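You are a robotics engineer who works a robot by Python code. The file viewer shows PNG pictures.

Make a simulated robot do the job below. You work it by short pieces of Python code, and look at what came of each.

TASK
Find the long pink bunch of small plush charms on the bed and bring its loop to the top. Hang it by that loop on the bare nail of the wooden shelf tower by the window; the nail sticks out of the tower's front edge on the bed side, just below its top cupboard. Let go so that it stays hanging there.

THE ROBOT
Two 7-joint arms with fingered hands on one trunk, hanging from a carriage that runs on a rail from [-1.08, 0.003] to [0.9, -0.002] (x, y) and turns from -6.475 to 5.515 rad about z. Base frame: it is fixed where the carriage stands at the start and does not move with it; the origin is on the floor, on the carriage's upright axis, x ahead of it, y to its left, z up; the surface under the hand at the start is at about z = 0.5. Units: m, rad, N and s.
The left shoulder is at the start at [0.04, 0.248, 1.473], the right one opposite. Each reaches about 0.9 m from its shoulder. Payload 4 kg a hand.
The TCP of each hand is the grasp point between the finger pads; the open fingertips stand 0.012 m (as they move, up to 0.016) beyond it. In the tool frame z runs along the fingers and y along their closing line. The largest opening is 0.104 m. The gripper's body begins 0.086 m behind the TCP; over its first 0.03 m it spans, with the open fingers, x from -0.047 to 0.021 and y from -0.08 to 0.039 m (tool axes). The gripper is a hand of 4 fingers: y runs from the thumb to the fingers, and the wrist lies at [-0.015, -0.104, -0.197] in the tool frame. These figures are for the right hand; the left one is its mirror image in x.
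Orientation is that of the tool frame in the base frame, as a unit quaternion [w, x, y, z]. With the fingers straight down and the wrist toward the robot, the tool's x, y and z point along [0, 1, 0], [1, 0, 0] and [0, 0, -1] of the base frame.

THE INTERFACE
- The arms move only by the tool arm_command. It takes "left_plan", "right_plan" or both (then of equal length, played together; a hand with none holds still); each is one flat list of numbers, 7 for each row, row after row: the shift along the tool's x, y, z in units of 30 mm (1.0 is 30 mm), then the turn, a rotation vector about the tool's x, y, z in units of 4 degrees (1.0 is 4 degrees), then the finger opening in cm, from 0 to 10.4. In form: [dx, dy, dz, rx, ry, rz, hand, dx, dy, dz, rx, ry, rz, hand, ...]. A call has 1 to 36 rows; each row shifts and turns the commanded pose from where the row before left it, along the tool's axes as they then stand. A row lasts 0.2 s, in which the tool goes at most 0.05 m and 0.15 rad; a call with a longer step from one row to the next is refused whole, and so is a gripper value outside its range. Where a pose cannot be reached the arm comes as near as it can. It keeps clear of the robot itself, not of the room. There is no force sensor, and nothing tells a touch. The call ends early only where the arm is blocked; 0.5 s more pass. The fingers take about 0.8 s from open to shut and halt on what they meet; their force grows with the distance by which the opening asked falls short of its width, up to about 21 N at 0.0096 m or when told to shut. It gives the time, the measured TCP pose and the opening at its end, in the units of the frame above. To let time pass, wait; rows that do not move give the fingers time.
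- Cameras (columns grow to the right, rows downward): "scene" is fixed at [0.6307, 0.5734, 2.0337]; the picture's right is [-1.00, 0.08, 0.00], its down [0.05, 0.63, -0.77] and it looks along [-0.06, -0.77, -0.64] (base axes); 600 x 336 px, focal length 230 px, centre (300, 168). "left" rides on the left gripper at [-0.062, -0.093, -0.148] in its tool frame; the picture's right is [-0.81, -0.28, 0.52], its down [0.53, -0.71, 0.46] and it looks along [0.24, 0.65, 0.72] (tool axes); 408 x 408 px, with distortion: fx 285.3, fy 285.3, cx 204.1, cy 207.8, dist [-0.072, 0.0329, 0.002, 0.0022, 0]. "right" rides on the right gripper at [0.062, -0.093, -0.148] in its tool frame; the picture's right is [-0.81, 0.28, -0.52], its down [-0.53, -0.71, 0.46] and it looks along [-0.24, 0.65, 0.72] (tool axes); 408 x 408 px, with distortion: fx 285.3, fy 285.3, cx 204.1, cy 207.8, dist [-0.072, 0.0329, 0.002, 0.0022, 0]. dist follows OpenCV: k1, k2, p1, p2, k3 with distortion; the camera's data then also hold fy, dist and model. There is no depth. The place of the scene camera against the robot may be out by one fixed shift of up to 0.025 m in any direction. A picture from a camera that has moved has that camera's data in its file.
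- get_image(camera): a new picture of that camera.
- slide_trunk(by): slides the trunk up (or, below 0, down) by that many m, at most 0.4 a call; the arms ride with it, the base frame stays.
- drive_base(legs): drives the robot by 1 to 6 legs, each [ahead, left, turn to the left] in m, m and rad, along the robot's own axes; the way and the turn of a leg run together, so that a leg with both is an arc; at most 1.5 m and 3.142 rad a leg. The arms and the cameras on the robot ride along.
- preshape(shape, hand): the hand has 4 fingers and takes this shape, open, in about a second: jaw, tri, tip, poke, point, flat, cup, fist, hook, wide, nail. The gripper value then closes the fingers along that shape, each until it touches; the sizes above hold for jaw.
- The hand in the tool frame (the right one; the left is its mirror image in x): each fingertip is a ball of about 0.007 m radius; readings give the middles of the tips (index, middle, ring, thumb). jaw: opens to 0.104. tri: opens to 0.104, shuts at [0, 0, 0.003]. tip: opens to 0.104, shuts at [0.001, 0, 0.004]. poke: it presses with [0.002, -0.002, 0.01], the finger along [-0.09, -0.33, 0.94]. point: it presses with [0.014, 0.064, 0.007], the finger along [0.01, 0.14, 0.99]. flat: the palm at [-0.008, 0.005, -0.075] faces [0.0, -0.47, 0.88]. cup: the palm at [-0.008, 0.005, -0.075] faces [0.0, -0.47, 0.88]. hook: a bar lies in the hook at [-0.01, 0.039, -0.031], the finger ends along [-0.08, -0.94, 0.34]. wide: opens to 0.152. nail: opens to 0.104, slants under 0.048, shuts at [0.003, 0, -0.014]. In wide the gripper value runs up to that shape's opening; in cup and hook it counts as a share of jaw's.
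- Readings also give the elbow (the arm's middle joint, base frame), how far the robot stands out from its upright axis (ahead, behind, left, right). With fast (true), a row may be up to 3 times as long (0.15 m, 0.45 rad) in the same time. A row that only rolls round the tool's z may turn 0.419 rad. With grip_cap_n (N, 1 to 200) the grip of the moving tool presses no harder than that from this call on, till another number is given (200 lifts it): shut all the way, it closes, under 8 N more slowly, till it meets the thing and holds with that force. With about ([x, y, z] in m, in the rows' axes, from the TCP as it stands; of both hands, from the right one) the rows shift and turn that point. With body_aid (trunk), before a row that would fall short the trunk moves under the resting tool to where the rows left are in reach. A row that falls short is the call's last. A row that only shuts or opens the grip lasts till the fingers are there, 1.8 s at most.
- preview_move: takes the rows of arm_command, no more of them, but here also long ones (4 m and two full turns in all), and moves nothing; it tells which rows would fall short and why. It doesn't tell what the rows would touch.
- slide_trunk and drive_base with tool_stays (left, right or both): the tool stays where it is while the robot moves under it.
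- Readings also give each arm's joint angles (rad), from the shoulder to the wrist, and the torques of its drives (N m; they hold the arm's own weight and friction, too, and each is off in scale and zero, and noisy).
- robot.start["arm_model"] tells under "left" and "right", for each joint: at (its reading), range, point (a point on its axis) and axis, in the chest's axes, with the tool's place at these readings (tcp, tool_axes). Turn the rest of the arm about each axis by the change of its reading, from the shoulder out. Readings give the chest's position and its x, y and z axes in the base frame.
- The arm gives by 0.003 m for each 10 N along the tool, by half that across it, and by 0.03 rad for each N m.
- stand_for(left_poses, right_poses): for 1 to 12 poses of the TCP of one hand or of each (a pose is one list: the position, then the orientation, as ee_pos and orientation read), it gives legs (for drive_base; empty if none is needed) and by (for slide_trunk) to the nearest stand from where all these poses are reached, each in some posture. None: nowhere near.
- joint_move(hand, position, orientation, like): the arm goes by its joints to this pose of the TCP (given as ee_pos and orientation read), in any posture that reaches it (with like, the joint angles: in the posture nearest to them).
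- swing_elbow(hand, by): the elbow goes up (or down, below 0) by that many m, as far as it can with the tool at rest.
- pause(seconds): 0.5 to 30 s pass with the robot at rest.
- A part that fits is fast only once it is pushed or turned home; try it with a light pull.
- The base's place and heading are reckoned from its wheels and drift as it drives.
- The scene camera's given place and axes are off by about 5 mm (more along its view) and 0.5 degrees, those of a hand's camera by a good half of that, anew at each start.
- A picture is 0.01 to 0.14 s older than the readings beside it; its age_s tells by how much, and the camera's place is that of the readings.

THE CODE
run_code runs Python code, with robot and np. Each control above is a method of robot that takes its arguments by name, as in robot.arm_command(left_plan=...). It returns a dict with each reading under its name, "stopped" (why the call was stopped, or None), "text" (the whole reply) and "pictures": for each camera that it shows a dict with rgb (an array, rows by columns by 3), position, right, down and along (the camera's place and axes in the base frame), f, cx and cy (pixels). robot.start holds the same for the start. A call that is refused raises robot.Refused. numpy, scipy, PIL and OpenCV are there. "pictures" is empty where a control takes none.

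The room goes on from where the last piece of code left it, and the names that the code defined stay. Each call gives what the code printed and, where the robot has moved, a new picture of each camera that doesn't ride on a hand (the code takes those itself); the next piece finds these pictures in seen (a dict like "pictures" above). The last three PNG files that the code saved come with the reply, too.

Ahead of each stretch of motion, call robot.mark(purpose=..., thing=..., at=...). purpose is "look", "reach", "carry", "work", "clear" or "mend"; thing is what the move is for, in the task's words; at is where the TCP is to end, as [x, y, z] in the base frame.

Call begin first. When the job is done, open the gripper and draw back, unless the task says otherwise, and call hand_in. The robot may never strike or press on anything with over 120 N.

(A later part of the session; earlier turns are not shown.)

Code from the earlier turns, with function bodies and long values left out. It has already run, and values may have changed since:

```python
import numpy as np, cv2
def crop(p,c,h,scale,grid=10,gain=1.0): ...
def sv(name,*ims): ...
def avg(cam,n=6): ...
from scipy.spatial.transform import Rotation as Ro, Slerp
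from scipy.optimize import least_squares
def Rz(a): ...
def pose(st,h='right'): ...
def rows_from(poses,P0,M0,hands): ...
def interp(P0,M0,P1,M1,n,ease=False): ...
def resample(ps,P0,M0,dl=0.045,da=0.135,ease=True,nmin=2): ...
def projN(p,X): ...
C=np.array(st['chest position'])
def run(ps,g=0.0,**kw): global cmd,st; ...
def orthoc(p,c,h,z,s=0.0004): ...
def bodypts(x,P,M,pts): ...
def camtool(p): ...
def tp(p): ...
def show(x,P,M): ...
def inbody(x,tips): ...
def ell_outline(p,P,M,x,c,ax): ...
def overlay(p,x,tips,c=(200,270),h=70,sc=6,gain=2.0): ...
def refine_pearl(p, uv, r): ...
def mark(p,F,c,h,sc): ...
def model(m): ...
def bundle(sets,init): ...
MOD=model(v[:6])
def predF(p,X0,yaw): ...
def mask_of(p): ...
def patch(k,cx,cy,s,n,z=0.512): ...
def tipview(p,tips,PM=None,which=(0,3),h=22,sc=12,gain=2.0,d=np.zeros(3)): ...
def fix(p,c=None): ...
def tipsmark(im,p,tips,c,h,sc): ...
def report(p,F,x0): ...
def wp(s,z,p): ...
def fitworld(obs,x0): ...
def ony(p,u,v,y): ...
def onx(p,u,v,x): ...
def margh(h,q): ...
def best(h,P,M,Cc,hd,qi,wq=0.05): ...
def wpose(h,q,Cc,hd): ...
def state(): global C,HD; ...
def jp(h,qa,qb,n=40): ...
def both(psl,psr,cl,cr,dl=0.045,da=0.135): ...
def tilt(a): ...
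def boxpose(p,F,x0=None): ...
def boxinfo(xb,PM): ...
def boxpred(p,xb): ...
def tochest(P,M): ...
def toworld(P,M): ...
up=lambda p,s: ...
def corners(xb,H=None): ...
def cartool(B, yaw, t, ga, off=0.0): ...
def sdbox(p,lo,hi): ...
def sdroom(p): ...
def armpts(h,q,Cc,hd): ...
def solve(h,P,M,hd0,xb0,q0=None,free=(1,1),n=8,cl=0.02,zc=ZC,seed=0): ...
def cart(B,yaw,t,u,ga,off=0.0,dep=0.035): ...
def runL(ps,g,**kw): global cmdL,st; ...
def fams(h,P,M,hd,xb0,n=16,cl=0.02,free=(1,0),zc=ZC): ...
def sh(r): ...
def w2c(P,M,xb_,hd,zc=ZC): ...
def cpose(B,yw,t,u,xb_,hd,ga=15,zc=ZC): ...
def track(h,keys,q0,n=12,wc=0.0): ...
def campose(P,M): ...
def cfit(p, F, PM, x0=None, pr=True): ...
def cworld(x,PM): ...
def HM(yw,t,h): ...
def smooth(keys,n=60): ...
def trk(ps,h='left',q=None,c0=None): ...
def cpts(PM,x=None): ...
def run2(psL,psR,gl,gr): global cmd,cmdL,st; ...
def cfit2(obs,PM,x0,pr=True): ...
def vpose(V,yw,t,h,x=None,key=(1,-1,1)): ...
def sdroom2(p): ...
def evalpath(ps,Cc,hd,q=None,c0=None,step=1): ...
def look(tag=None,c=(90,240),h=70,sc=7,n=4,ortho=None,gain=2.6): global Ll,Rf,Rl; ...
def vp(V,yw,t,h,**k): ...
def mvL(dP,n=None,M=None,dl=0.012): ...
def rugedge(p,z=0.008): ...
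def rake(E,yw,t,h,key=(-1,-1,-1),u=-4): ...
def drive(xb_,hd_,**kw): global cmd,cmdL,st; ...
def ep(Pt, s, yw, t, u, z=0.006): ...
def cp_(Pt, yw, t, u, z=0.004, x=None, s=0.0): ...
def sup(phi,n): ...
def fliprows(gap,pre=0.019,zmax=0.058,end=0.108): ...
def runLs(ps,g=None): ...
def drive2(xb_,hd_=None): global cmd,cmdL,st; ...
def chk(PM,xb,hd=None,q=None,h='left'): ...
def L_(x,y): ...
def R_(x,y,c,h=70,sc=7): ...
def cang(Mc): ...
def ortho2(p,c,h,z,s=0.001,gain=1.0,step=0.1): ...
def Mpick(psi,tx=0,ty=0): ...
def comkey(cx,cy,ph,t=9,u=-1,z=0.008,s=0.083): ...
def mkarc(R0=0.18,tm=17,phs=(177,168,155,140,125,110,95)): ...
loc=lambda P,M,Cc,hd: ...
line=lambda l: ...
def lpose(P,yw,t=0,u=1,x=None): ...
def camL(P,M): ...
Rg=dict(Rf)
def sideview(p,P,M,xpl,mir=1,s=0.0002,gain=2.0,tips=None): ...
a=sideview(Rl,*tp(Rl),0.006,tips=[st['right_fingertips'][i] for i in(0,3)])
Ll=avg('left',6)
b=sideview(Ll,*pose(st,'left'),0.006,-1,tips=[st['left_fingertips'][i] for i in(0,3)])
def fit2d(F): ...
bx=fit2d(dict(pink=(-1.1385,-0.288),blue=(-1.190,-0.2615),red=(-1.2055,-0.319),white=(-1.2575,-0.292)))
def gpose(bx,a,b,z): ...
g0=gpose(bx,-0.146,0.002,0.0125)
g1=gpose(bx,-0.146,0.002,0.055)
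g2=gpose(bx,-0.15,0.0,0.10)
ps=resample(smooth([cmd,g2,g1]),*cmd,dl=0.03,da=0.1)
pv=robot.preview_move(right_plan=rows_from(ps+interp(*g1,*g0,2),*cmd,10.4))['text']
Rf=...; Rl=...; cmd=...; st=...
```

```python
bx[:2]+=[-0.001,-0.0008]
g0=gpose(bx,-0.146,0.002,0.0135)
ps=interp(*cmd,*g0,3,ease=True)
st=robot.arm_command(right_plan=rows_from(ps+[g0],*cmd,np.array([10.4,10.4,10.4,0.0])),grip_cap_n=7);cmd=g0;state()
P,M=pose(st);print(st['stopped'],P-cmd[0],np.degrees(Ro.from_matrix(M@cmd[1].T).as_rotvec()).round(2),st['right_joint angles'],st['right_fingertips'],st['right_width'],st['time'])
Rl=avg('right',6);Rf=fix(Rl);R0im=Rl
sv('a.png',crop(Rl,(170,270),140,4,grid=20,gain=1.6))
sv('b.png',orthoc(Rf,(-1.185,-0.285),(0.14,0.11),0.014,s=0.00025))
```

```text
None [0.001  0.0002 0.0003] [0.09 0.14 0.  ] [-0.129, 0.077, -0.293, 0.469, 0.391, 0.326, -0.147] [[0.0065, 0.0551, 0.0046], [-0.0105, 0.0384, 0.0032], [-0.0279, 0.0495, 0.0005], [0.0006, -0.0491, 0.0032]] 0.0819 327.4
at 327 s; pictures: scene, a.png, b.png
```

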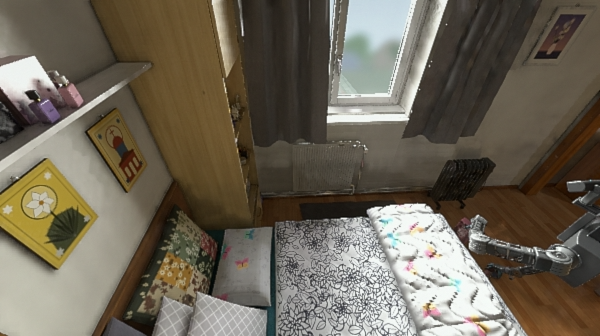

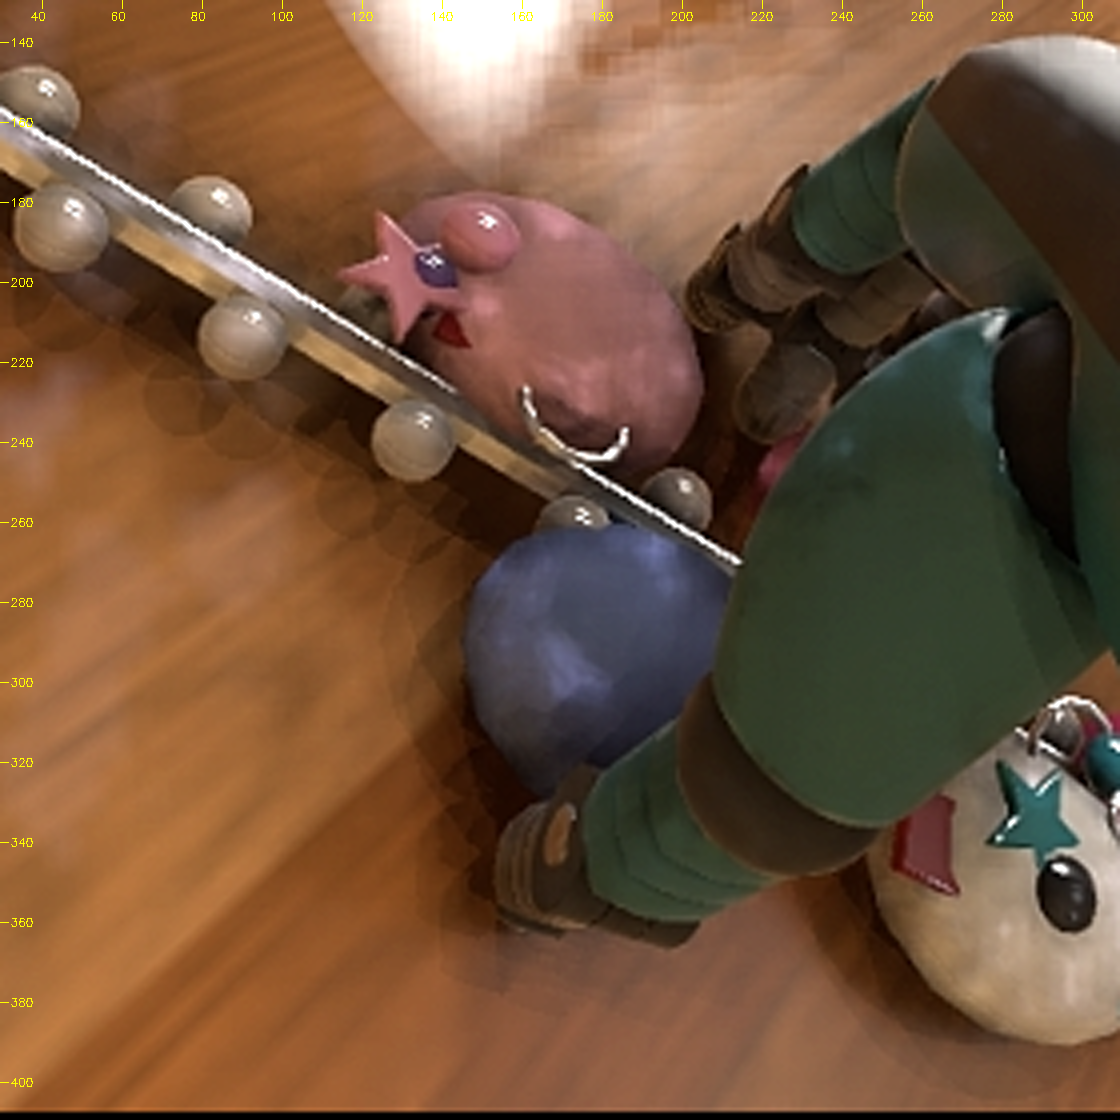

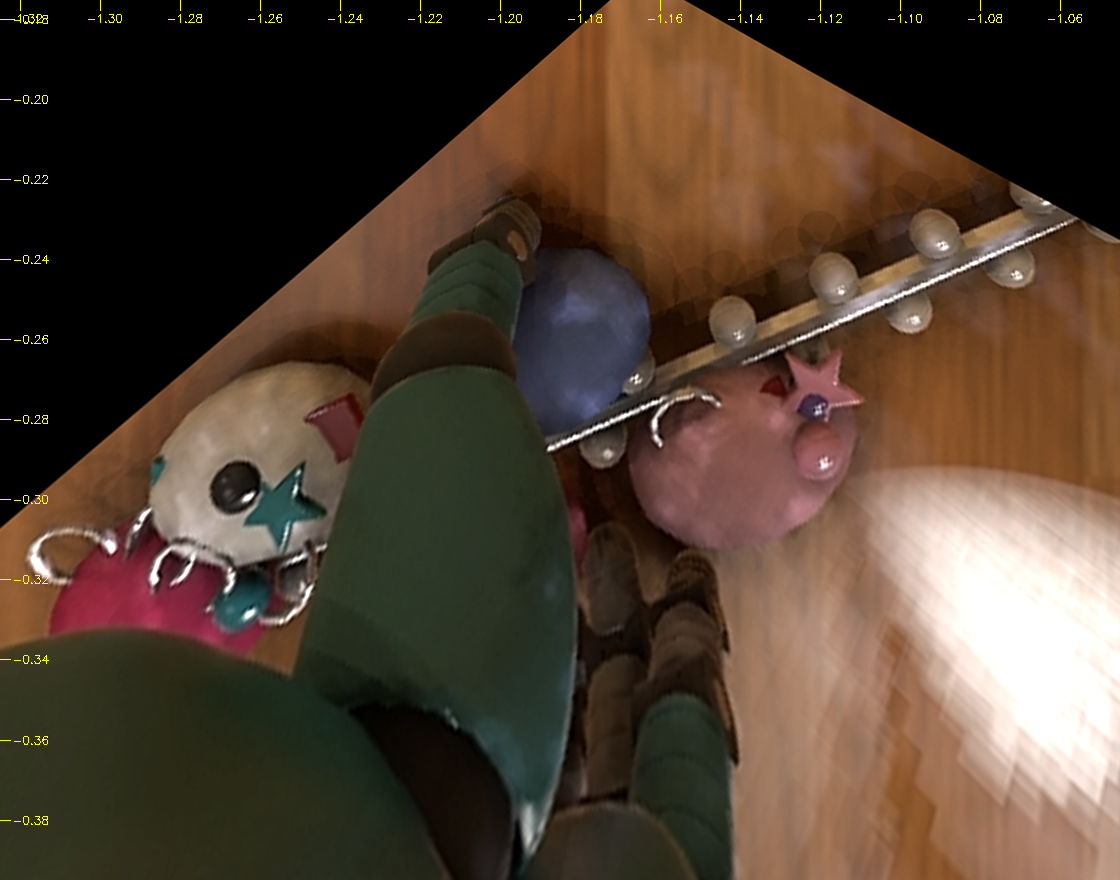

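```python
def rr(ps,g,**kw):
    global st,cmd
    st=robot.arm_command(right_plan=rows_from(ps,*cmd,g),**kw);cmd=(np.array(ps[-1][0]),ps[-1][1]);state()
    P,M=pose(st);print(st['stopped'],P,'err',P-cmd[0],np.degrees(Ro.from_matrix(M@cmd[1].T).as_rotvec()).round(2),'q',st['right_joint angles'],'\n tips',st['right_fingertips'],'w',st['right_width'],'t',st['time'])
k=(cmd[0]+[0,0,0.003],cmd[1]);rr([k,k],0.0)
Rl=avg('right',6);Rf=fix(Rl)
sv('a.png',crop(Rl,(170,270),140,4,grid=20,gain=1.6))
```

```text
None [-1.1785 -0.2798  0.0174] err [ 0.0015 -0.      0.0009] [0.09 0.14 0.  ] q [-0.161, 0.08, -0.272, 0.531, 0.396, 0.297, -0.171] 
 tips [[0.0064, 0.0515, 0.0048], [-0.0105, 0.0357, 0.0037], [-0.0279, 0.0495, 0.0005], [0.0004, -0.0437, 0.0038]] w 0.0784 t 328.3
at 328 s; pictures: scene, a.png
```

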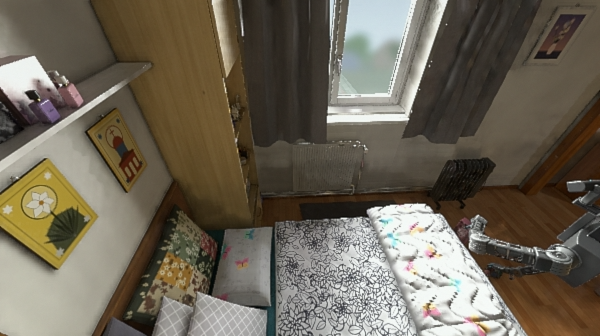

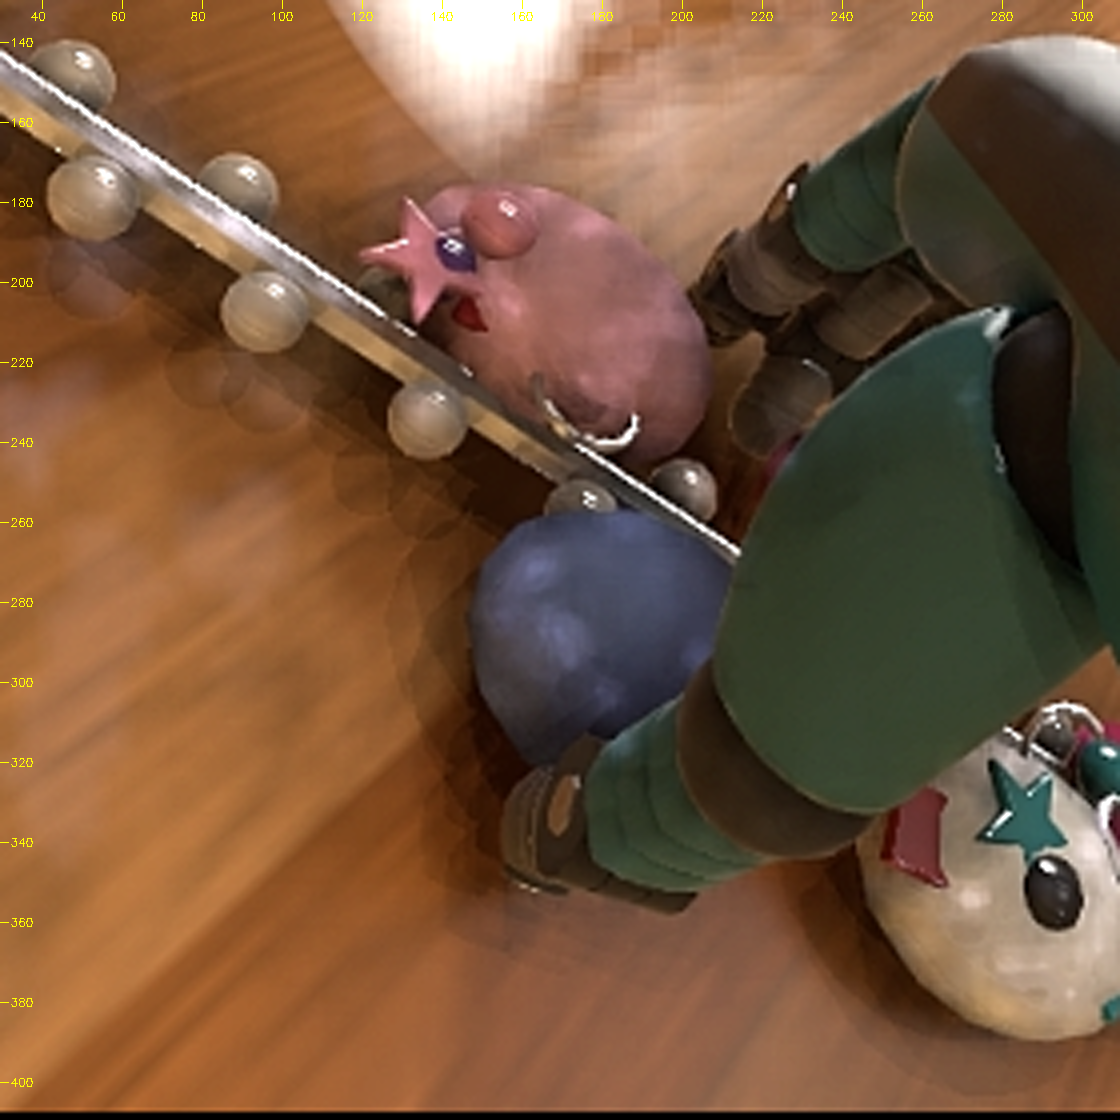

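```python
def wait(t):
    global st
    st=robot.pause(seconds=t);state();print('tips',st['right_fingertips'],'w',st['right_width'],'t',st['time'])
R1im=Rl;wait(1.5)
Rl=avg('right',4);R2im=Rl
sv('a.png',crop(R1im,(170,250),140,3,grid=20,gain=1.6),crop(Rl,(170,250),140,3,grid=20,gain=1.6))
```

```text
tips [[0.0056, 0.0482, 0.0048], [-0.0102, 0.0287, 0.0035], [-0.0277, 0.0483, -0.0005], [-0.0006, -0.0396, 0.0033]] w 0.0629 t 329.8
at 330 s; pictures: scene, a.png
```

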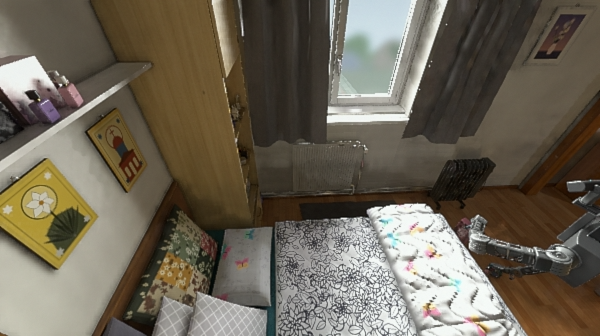

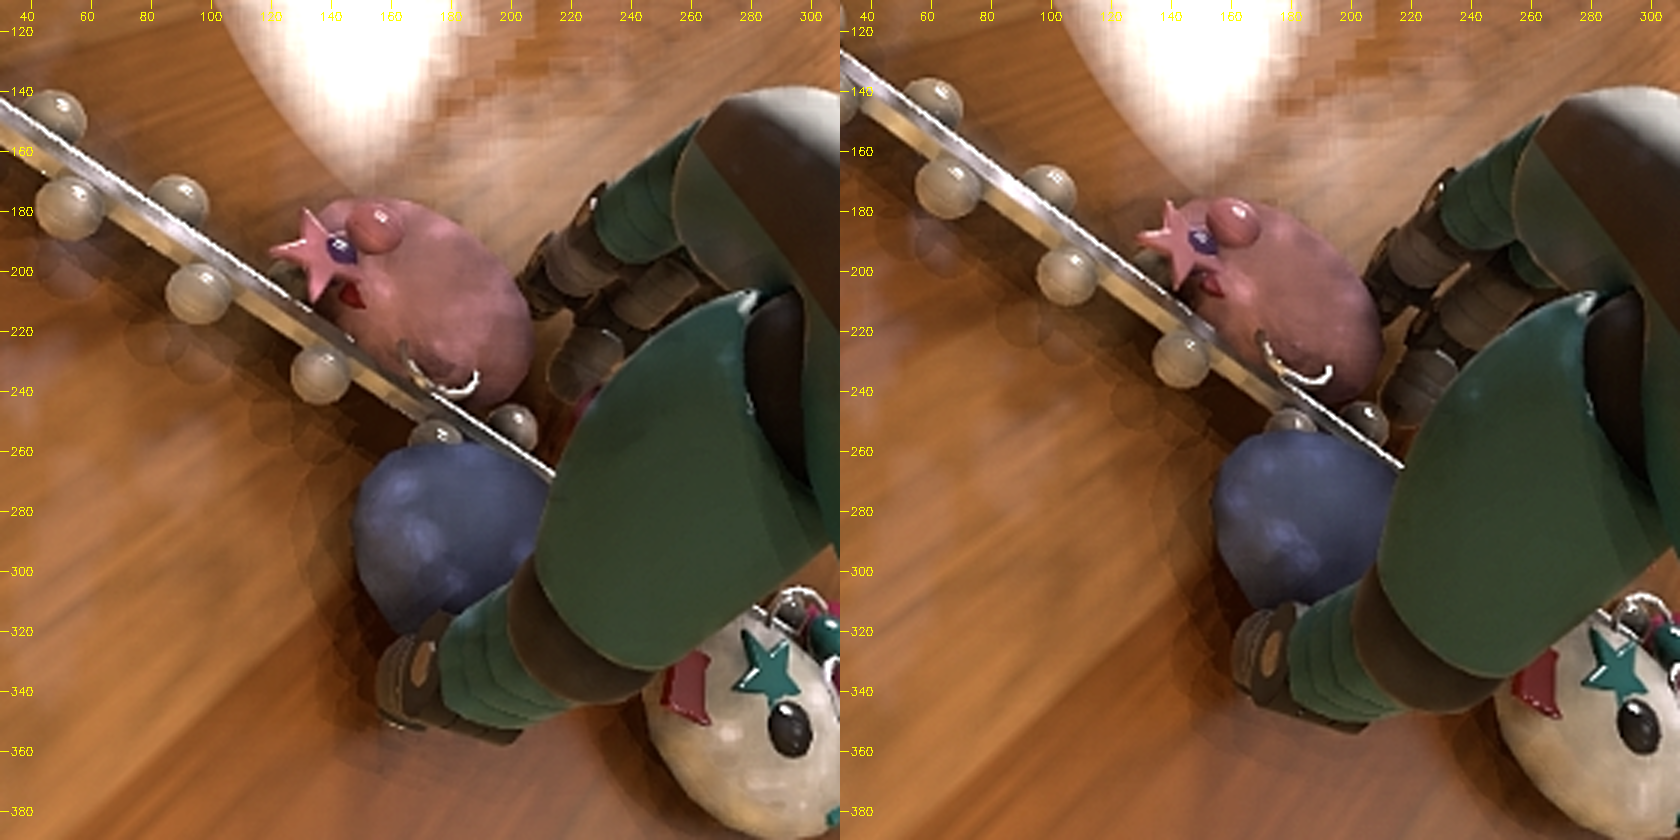

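```python
for i in range(7,13): MOD['b%d'%i]=np.array([-0.007-0.01376*(i-1),0.0072*(1 if i%2==0 else -1),-0.0005])
R2im=avg('right',8)
sv('a.png',crop(R2im,(115,195),115,5,grid=10,gain=1.8))
sv('b.png',crop(R0im,(115,195),115,5,grid=10,gain=1.8))
```

```text
at 330 s; pictures: a.png, b.png
```

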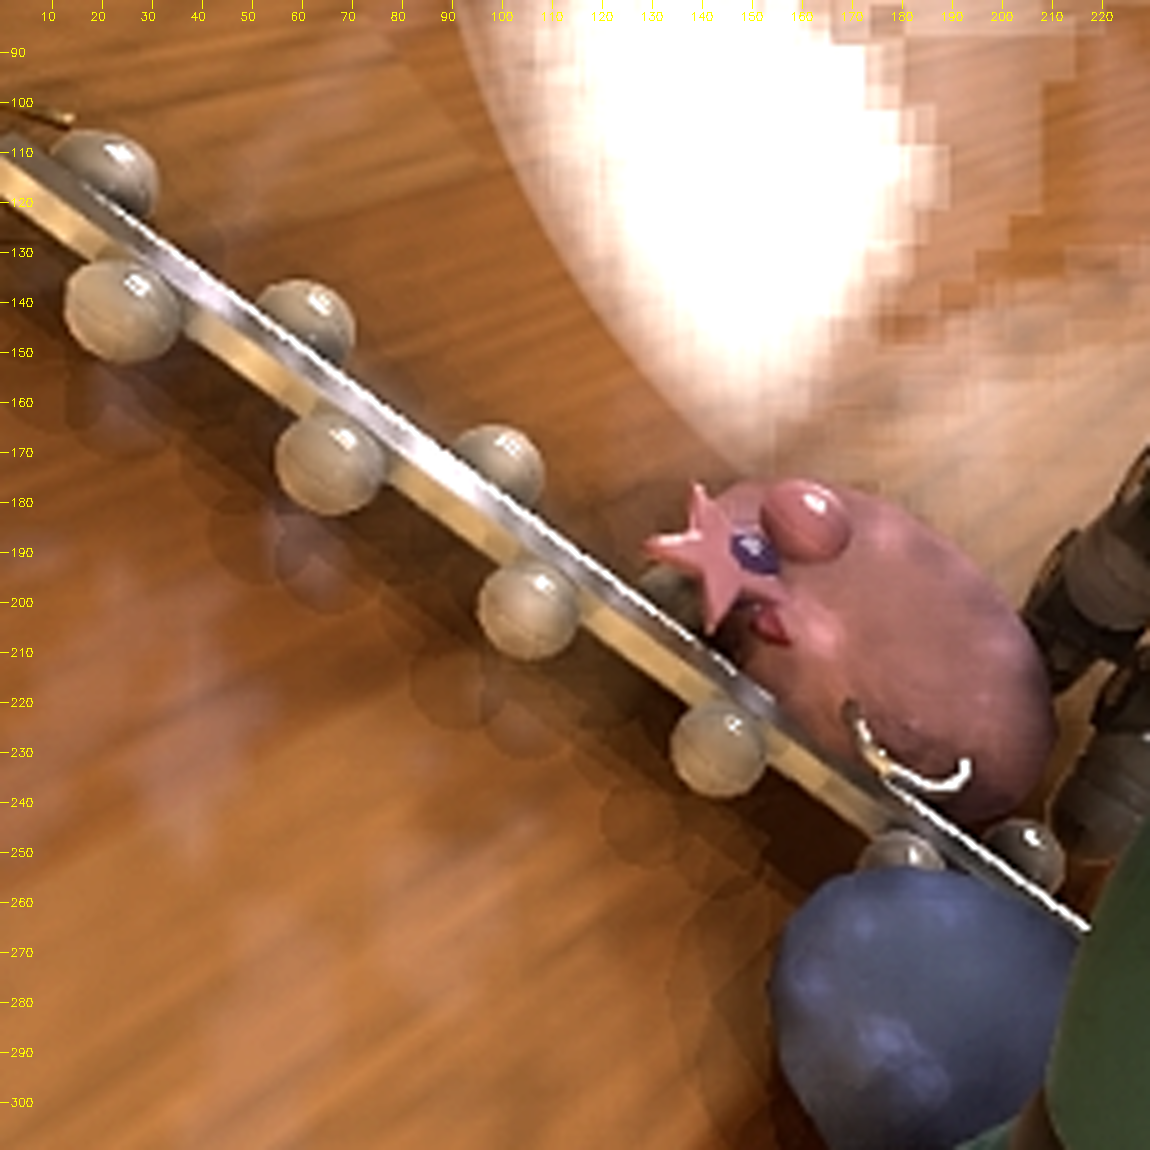

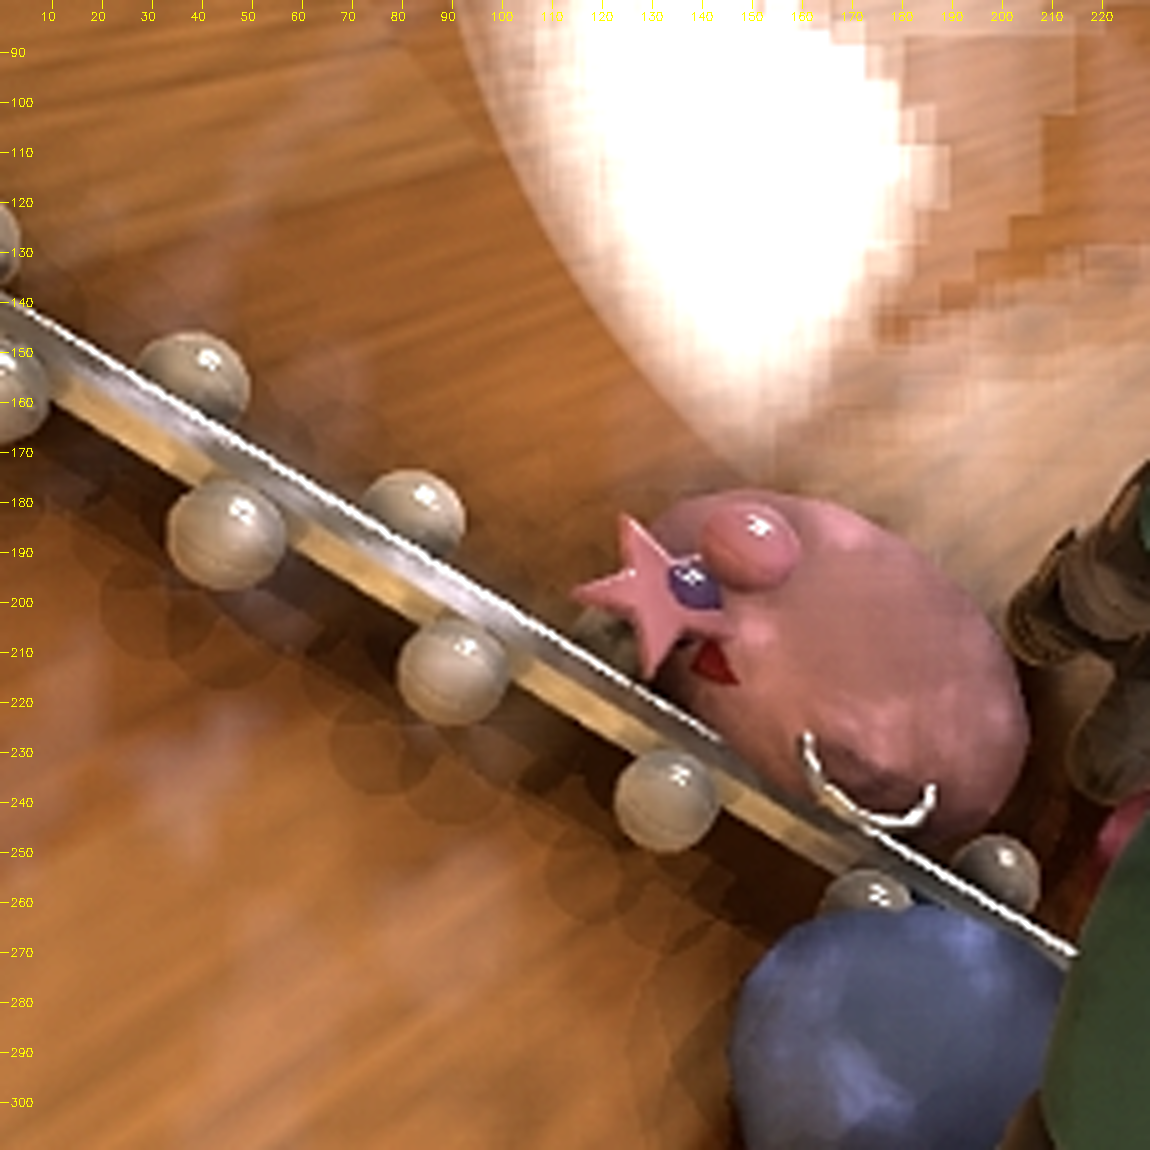

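```python
Q0=np.diag([1,-1,-1.]);camT=fix(campose(np.zeros(3),np.eye(3)))
def bp(x,v): return x[:3]+Ro.from_rotvec(x[3:]).as_matrix()@Q0@(np.array(v)-[-0.146,0,0])
def pnp2(F,x0=None,pr=True,extra=[]):
    ks=list(F)
    def f(x):
        r=[(projN(camT,np.array([bp(x,MOD[k]) for k in ks]))-np.array([F[k] for k in ks])).ravel()/0.4]
        for p,PM,G,sg in extra: r.append((projN(p,np.array([PM[0]+PM[1]@bp(x,MOD[k]) for k in G]))-np.array(list(G.values()))).ravel()/sg)
        return np.concatenate(r+[x[3:]/0.5])
    s=least_squares(f,np.zeros(6) if x0 is None else x0);sd=np.sqrt(np.diag(np.linalg.inv(s.jac.T@s.jac)))
    if pr: print('t',(s.x[:3]*1000).round(1),'rot',np.degrees(s.x[3:]).round(1),'sd',(sd[:3]*1000).round(1),np.degrees(sd[3:]).round(1),'rms %.2f'%(np.std(s.fun[:-3])*0.4),'apex',(bp(s.x,MOD['apex'])*1000).round(1))
    return s.x
def edist(x,P):
    v=Q0@Ro.from_rotvec(x[3:]).as_matrix().T@(np.array(P)-x[:3])+[-0.146,0,0];out=[]
    for k in('pink','blue','red','white'):
        w=v-MOD[k];ax=np.array([0.0285,0.021,0.014])
        from scipy.optimize import brentq
        F=lambda t:((ax*w/(t+ax**2))**2).sum()-1;t=brentq(F,-ax[2]**2+1e-9,1);c=ax**2*w/(t+ax**2);out.append(np.sign(t)*np.linalg.norm(w-c)-0.007)
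    return (v*1000).round(1),(np.array(out)*1000).round(1)
px=lambda X,Y:(X/5-0.5,80+Y/5-0.5)
xa=pnp2(dict(b3=px(191,387),b4=px(226,535),b5=px(413,522),b6=px(453,671),b8=px(666,801),b10=px(868,914),b11=px(996,878)))
for t_ in [[0.0065,0.0551,0.0046],[-0.0105,0.0384,0.0032],[-0.0279,0.0495,0.0005],[0.0006,-0.0491,0.0032]]: print('  ',*edist(xa,t_))
xb_=pnp2(dict(b1=px(104,182),b2=px(123,308),b3=px(302,331),b4=px(330,461),b5=px(493,474),b6=px(529,609),b8=px(718,748),b10=px(900,872),b11=px(1023,862)))
for t_ in st['right_fingertips']: print('  ',*edist(xb_,t_))
```

```text
t [ 1.5 -0.3 -2.5] rot [ 3.1 -0.  -0.3] sd [0.1 0.4 0.6] [1.2 0.5 0.3] rms 0.27 apex [165.5  -1.1  -2.5]
   [-141.2  -55.7   -4.1] [13.1 50.2 23.1 79.8]
   [-158.2  -38.9   -3.6] [14.1 33.4 -0.5 56. ]
   [-175.6  -49.7   -0.3] [34.3 47.4  0.2 54.6]
   [-146.7   48.4   -8.3] [50.2  0.7 52.2 46.6]
t [-1.5  6.2 -0.1] rot [9.4 1.7 4.3] sd [0.1 0.4 0.6] [0.9 0.3 0.2] rms 0.53 apex [162.   18.6  -3.9]
   [-135.9  -41.7    1.7] [-1.7 36.9 19.2 74. ]
   [-153.1  -23.4    0.4] [ 5.1 17.5 -2.6 49.1]
   [-168.9  -43.3    8.2] [26.3 40.  -1.3 53.1]
   [-148.7   44.5  -10.8] [47.7 -1.2 48.2 43.7]
at 330 s; pictures: none, as the robot has not moved
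```

```python
def pearlfit(im,x0,keys=('b1','b2','b3','b4','b5','b6','b8','b10','b11'),rng=6):
    # refine each pearl centre by a radial edge search near its predicted place
    g=cv2.GaussianBlur(np.log(im['rgb'].astype(np.float32)+12),(0,0),0.7);F={}
    from scipy.ndimage import map_coordinates as mc
    for k in keys:
        Pk=bp(x0,MOD[k]);v=Pk-camT['position'];dist=np.linalg.norm(v);v/=dist
        e1=Ro.from_rotvec(x0[3:]).as_matrix()@Q0@[0,np.sign(MOD[k][1]),0];e1=e1-v*(e1@v);e1/=np.linalg.norm(e1);e2=np.cross(v,e1)
        th=np.radians(np.linspace(-85,85,25) if k not in('b10',) else np.linspace(95,265,25));cdir=np.cos(th)[:,None]*e1+np.sin(th)[:,None]*e2
        c0=projN(camT,Pk[None])[0];pi=projN(camT,Pk+0.0047*cdir)-c0;po=projN(camT,Pk+0.0059*cdir)-c0
        if not(12<c0[0]<395): continue
        def sc(dv):
            a=np.array([mc(g[...,j],(c0+dv+pi).T[::-1],order=1) for j in range(3)]);b=np.array([mc(g[...,j],(c0+dv+po).T[::-1],order=1) for j in range(3)])
            return ((a[2]-a[0])-(b[2]-b[0])).mean()*1.5+np.abs((a-b).mean(0)).mean()*0.5
        bst=max(((sc(np.array([i,j])),i,j) for i in np.arange(-rng,rng+.1,1) for j in np.arange(-rng,rng+.1,1)))
        bst=max(((sc(np.array([bst[1]+i,bst[2]+j])),bst[1]+i,bst[2]+j) for i in np.arange(-1,1.1,.25) for j in np.arange(-1,1.1,.25)))
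        F[k]=tuple(c0+bst[1:])
    return F
def showfit(im,x,F=None,c=(140,215),h=140,sc=4):
    o=crop(im,c,h,sc,grid=20,gain=1.7)
    for k in MOD:
        if k[0]=='b' and k!='blue':
            uv=projN(camT,bp(x,MOD[k])[None])[0];cv2.drawMarker(o,tuple(((uv-(np.array(c)-h-0.5))*sc).astype(int).tolist()),(0,255,0),cv2.MARKER_CROSS,7,1)
    for uv in (F or {}).values(): cv2.circle(o,tuple(((np.array(uv)-(np.array(c)-h-0.5))*sc).astype(int).tolist()),4,(255,0,0),1)
    return o
KS=('b2','b3','b4','b5','b6','b8','b11','b1')
F=pearlfit(R2im,xb_,KS);x2_=pnp2(F,xb_)
wait(2.0);R3im=avg('right',6);F=pearlfit(R3im,x2_,KS);x3_=pnp2(F,x2_)
for t_ in st['right_fingertips']: print('  ',*edist(x3_,t_))
sv('a.png',showfit(R3im,x3_,F))
```

```text
t [-1.6  5.6 -0.4] rot [3.2 1.5 4.5] sd [0.1 0.4 0.6] [1.1 0.3 0.2] rms 0.16 apex [161.8  18.5  -4.5]
tips [[0.0055, 0.046, 0.0043], [-0.0112, 0.0246, 0.0043], [-0.0273, 0.0448, 0.0], [-0.0002, -0.0373, 0.0025]] w 0.0582 t 331.8
t [-2.3  7.   1.5] rot [6.6 2.9 4.3] sd [0.1 0.4 0.6] [1.  0.3 0.2] rms 0.58 apex [161.   19.7  -6.1]
   [-135.3  -38.4    1.2] [-4.7 33.8 18.3 72.4]
   [-153.6  -18.4   -0.3] [ 6.  12.6 -2.6 45.8]
   [-167.9  -39.1    7.2] [23.6 35.6 -4.4 50.3]
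   [-147.4   43.9   -6.1] [46.  -4.4 47.5 44. ]
at 332 s; pictures: scene, a.png
```

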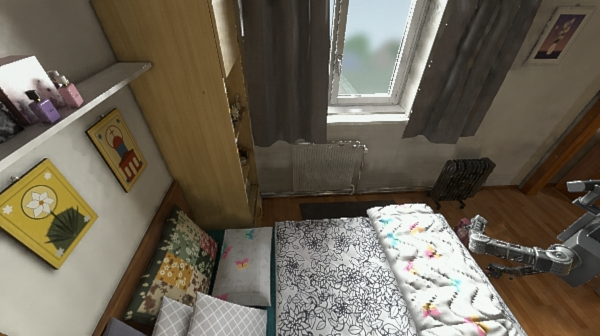

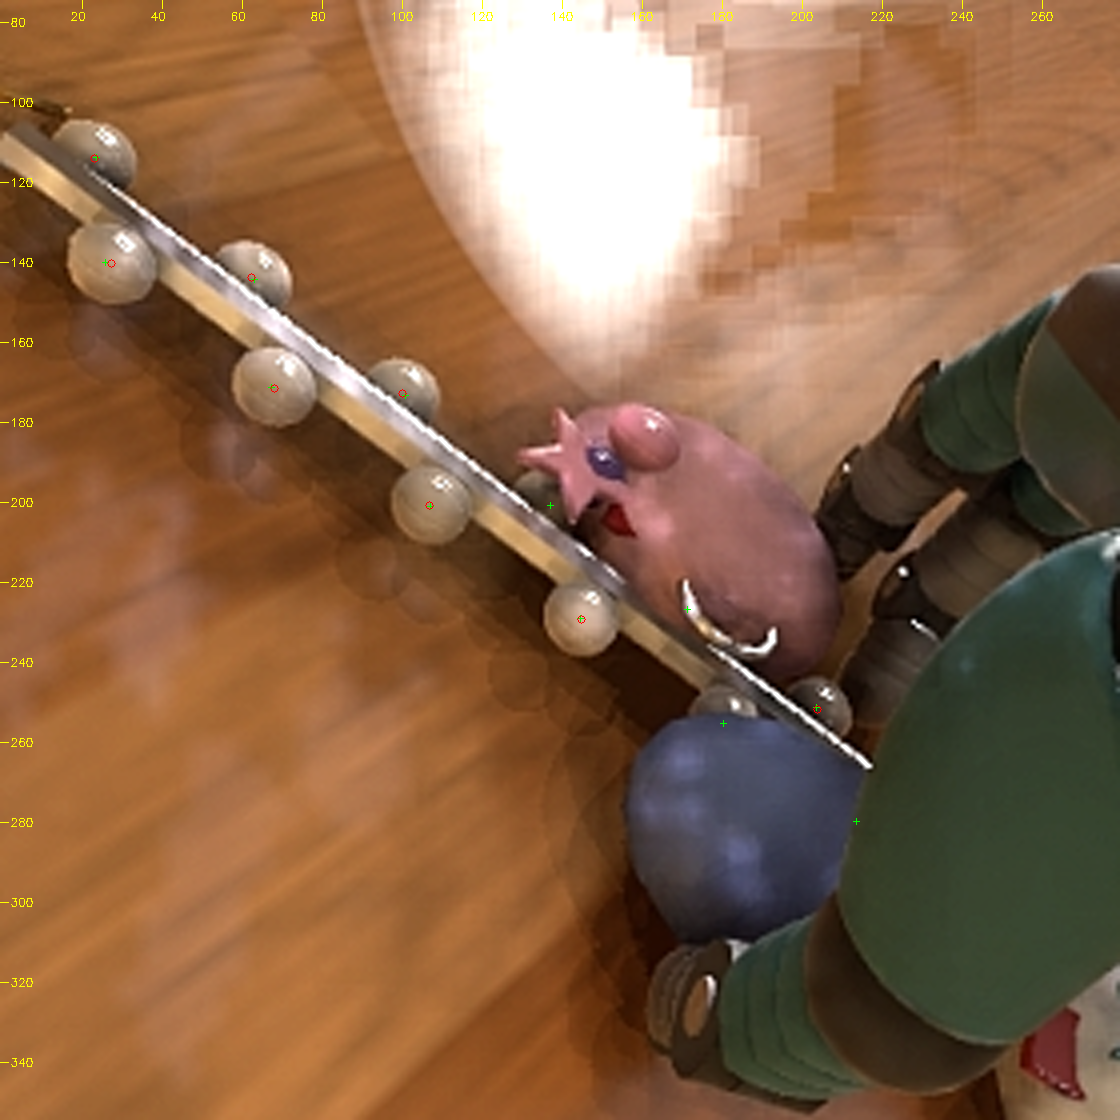

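```python
def flow(A,B,pts,h=9,s=12):
    a=cv2.resize(A['rgb'],None,fx=4,fy=4,interpolation=cv2.INTER_CUBIC);b=cv2.resize(B['rgb'],None,fx=4,fy=4,interpolation=cv2.INTER_CUBIC);out=[]
    for u,v in pts:
        u4,v4=int(round(u*4+1.5)),int(round(v*4+1.5));T=a[v4-4*h:v4+4*h,u4-4*h:u4+4*h]
        x0,y0=max(0,u4-4*(h+s)),max(0,v4-4*(h+s));S_=b[y0:v4+4*(h+s),x0:u4+4*(h+s)]
        r=cv2.matchTemplate(S_,T,cv2.TM_CCOEFF_NORMED);_,mx,_,l=cv2.minMaxLoc(r);out.append(((x0+l[0]+4*h-u4)/4,(y0+l[1]+4*h-v4)/4,round(mx,2)))
    return out
PT=[(27,140),(107,201),(145,190),(180,233),(268,343),(297,352)]
wait(2.0);R4im=avg('right',6)
print(flow(R3im,R2im,PT));print(flow(R3im,R4im,PT))
sv('a.png',crop(R4im,(204,204),204,3,grid=20,gain=1.6))
```

```text
tips [[0.0056, 0.0455, 0.0045], [-0.0105, 0.0232, 0.0024], [-0.0284, 0.044, 0.0001], [0.0012, -0.0376, 0.0027]] w 0.0581 t 333.8
[(-3.75, 1.25, 0.87), (-2.0, 0.75, 0.91), (-0.25, 0.0, 0.88), (-0.25, 0.0, 0.79), (-0.5, -0.25, 0.95), (-0.5, -1.25, 0.98)]
[(1.25, -0.25, 0.93), (0.25, -0.25, 0.89), (0.0, 0.25, 0.85), (-0.25, 0.0, 0.73), (0.0, 0.25, 0.94), (-0.25, 0.5, 0.99)]
at 334 s; pictures: scene, a.png
```

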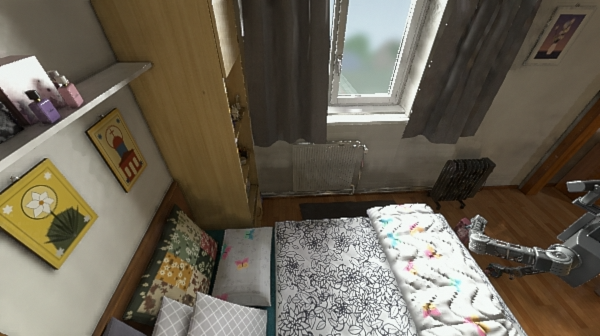

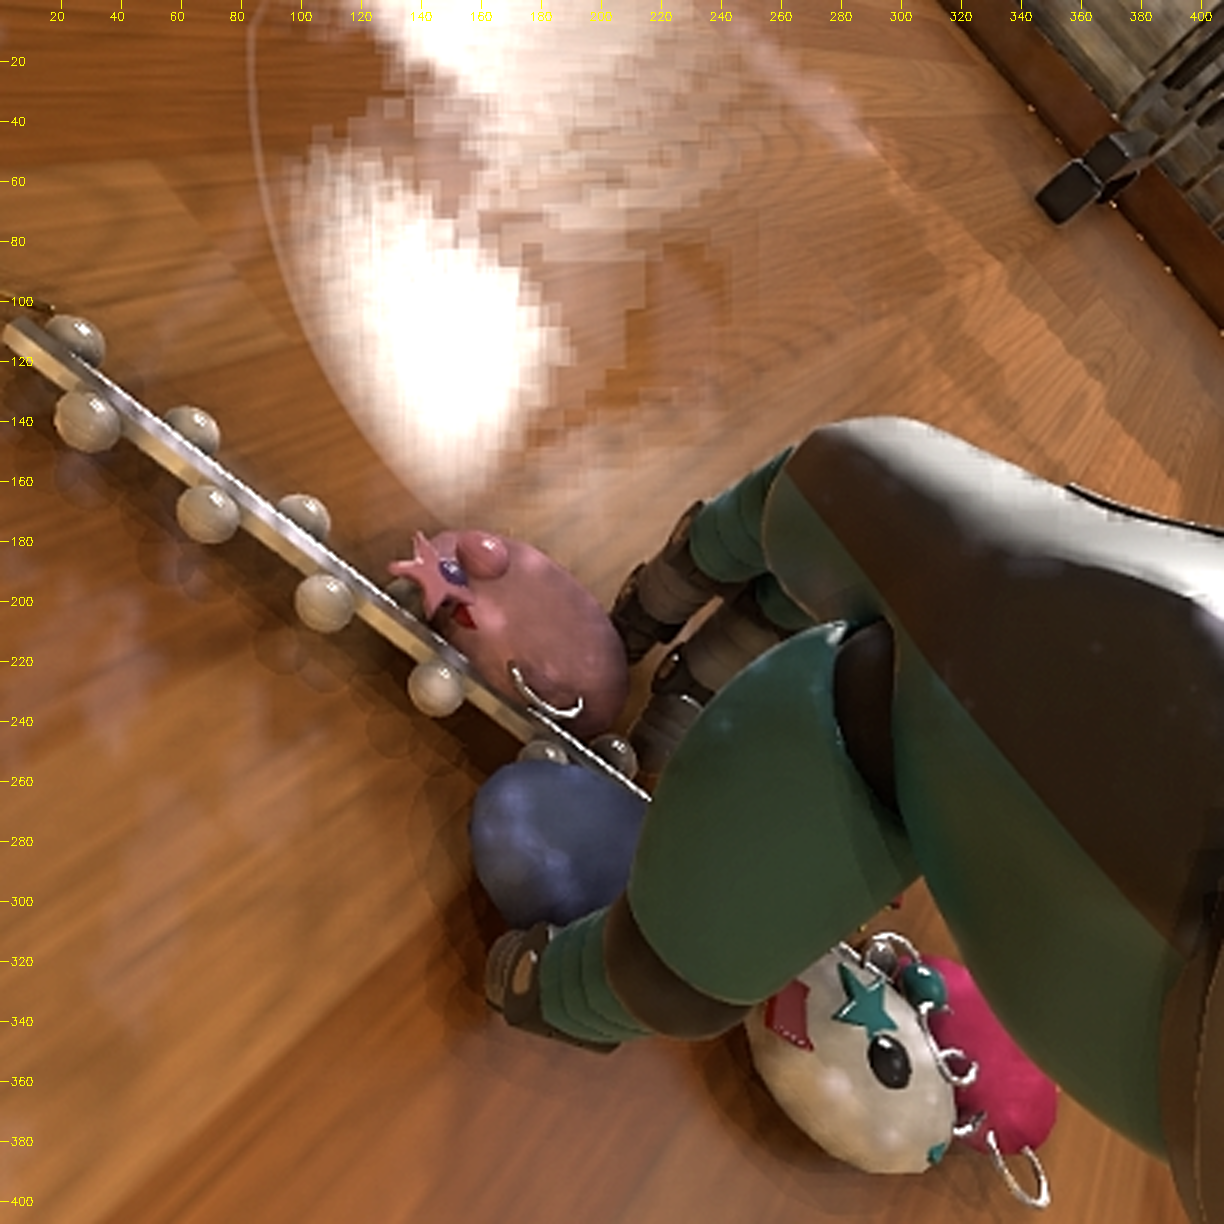

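```python
robot.mark(purpose='mend',thing='bunch of plush charms (lift it off the floor)',at=(cmd[0]+[0,0,0.045]).round(3).tolist())
rr(interp(*cmd,cmd[0]+[0,0,0.045],cmd[1],5,ease=True),0.0)
R5im=avg('right',4);print(flow(R4im,R5im,PT))
wait(2.5);R6im=avg('right',4);print(flow(R4im,R6im,PT))
sv('a.png',crop(R6im,(204,204),204,3,grid=20,gain=1.6))
```

```text
None [-1.1793 -0.279   0.0629] err [0.0007 0.0008 0.0014] [0.11 0.02 0.  ] q [-0.403, 0.059, -0.093, 0.997, 0.382, 0.058, -0.319] 
 tips [[0.0047, 0.0452, 0.0038], [-0.0105, 0.0204, 0.0028], [-0.0291, 0.0411, -0.0001], [-0.0003, -0.0353, 0.0028]] w 0.0548 t 335.3
[(6.5, 10.0, 0.37), (11.5, 0.5, 0.6), (-8.75, 2.25, 0.39), (2.5, 11.5, 0.31), (-4.25, -3.25, 0.41), (-12.0, -5.0, 0.51)]
tips [[0.0059, 0.0441, 0.0035], [-0.0102, 0.0201, 0.0028], [-0.0278, 0.0386, -0.0003], [-0.0002, -0.0343, 0.0036]] w 0.053 t 337.8
[(6.25, 9.75, 0.34), (-11.0, -10.0, 0.6), (-5.5, 3.0, 0.39), (3.5, 12.0, 0.27), (12.0, -7.0, 0.55), (-12.0, 0.0, 0.33)]
at 338 s; pictures: scene, a.png
```

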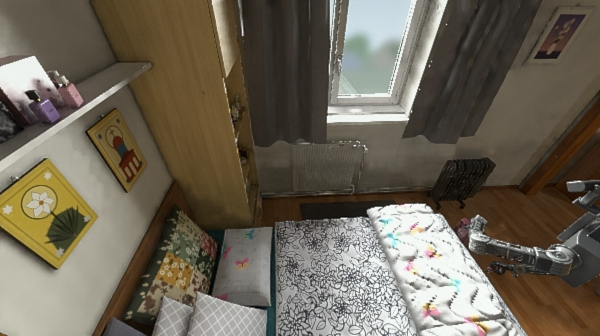

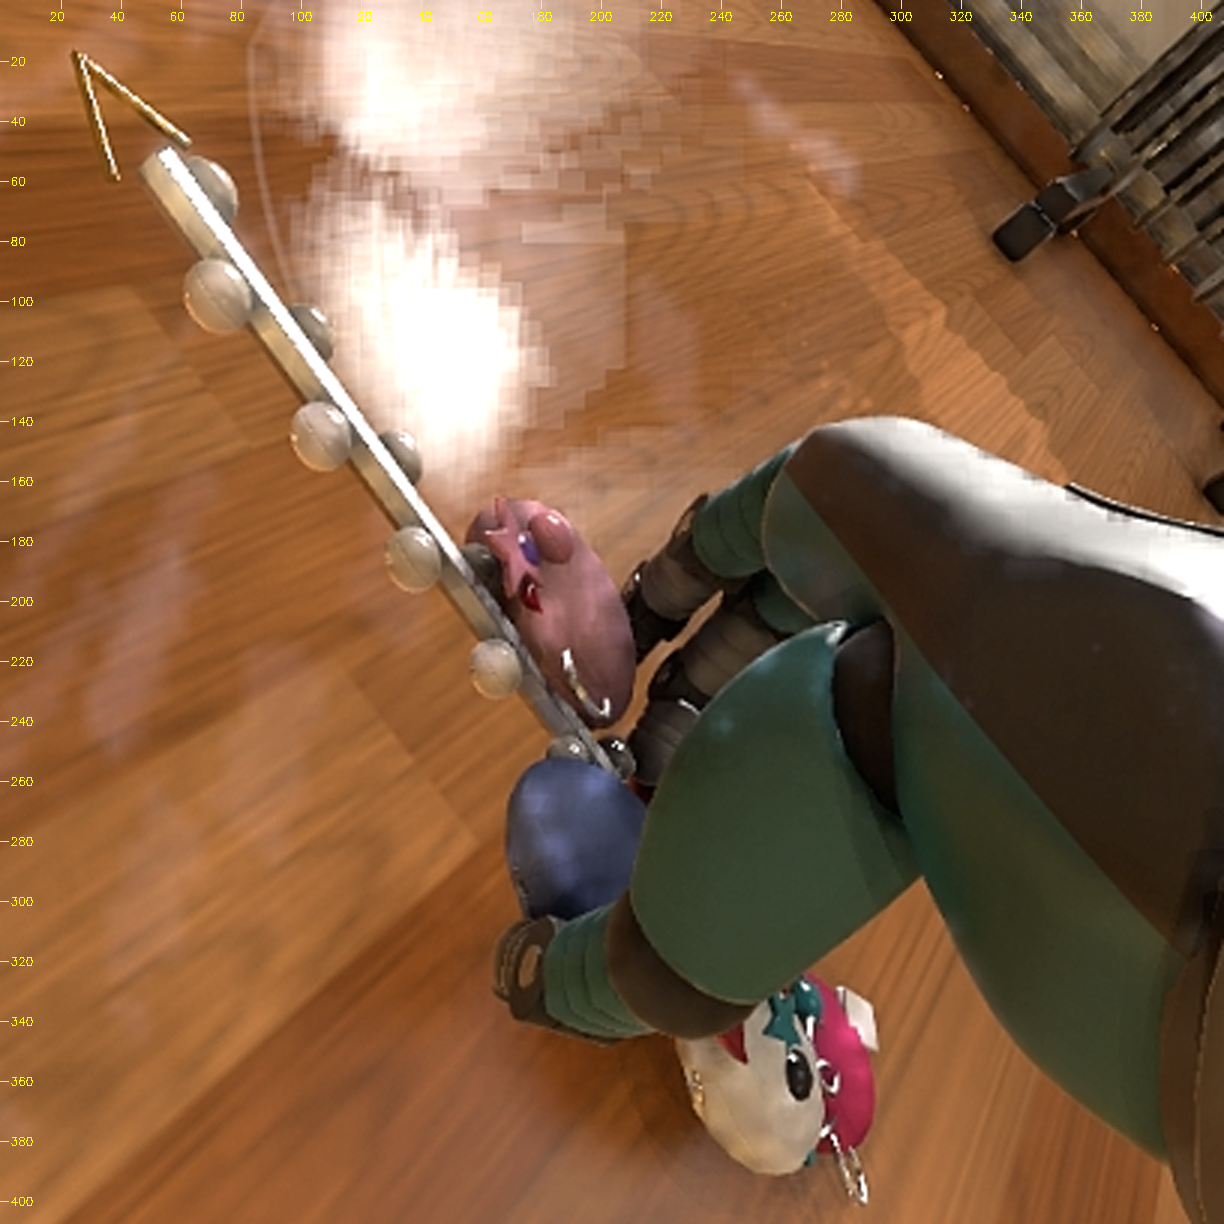

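```python
sv('a.png',crop(R5im,(204,204),204,3,grid=20,gain=1.6))
p3=lambda X,Y:(X/3-0.5,Y/3-0.5)
F6=dict(apex=p3(77,55),e1=p3(118,180),e2=p3(191,144),b2=p3(219,295),b4=p3(322,436),b6=p3(413,559),b8=p3(496,667),b1=p3(205,193))
x6=pnp2(F6,np.array([0,0.005,0,0,0.35,0.08]));F=pearlfit(R6im,x6,KS[:-2],rng=3);F.update({k:F6[k] for k in('apex','e1','e2')});x6=pnp2(F,x6)
for t_ in st['right_fingertips']: print('  ',*edist(x6,t_))
P,M=pose(st);print({k:(P+M@bp(x6,MOD[k])).round(3).tolist() for k in('apex','pink','blue','red','white','mag')})
print(flow(R6im,R5im,[(26,20),(73,98),(137,186),(175,185),(266,357)],s=25))
sv('b.png',showfit(R6im,x6,F,c=(150,150),h=150,sc=4))
```

```text
t [-4.9 15.7 13.3] rot [11.3 25.9  2.7] sd [0.2 0.6 0.6] [0.7 0.3 0.3] rms 1.38 apex [142.5  30.2 -57.2]
t [-3.4 19.4 17.4] rot [13.9 27.5  0.2] sd [0.2 0.5 0.5] [0.6 0.3 0.3] rms 1.65 apex [142.1  29.4 -57.5]
   [-129.9  -21.2   13.4] [-4.8 21.  23.2 68.7]
   [-145.3    3.1   15.8] [14.2  0.4 19.1 46.3]
   [-158.4  -13.2   30.8] [25.7 22.4 16.1 47.1]
   [-140.1   55.2   -2. ] [54.   6.3 60.7 54.9]
{'apex': [-1.037, -0.249, 0.12], 'pink': [-1.136, -0.308, 0.055], 'blue': [-1.187, -0.28, 0.049], 'red': [-1.198, -0.33, 0.022], 'white': [-1.248, -0.303, 0.015], 'mag': [-1.269, -0.334, -0.007]}
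[(-10.25, -3.75, 0.72), (-6.0, -1.0, 0.94), (-3.0, -0.75, 0.81), (-2.0, -0.25, 0.93), (1.5, -0.75, 0.9)]
at 338 s; pictures: a.png, b.png
```

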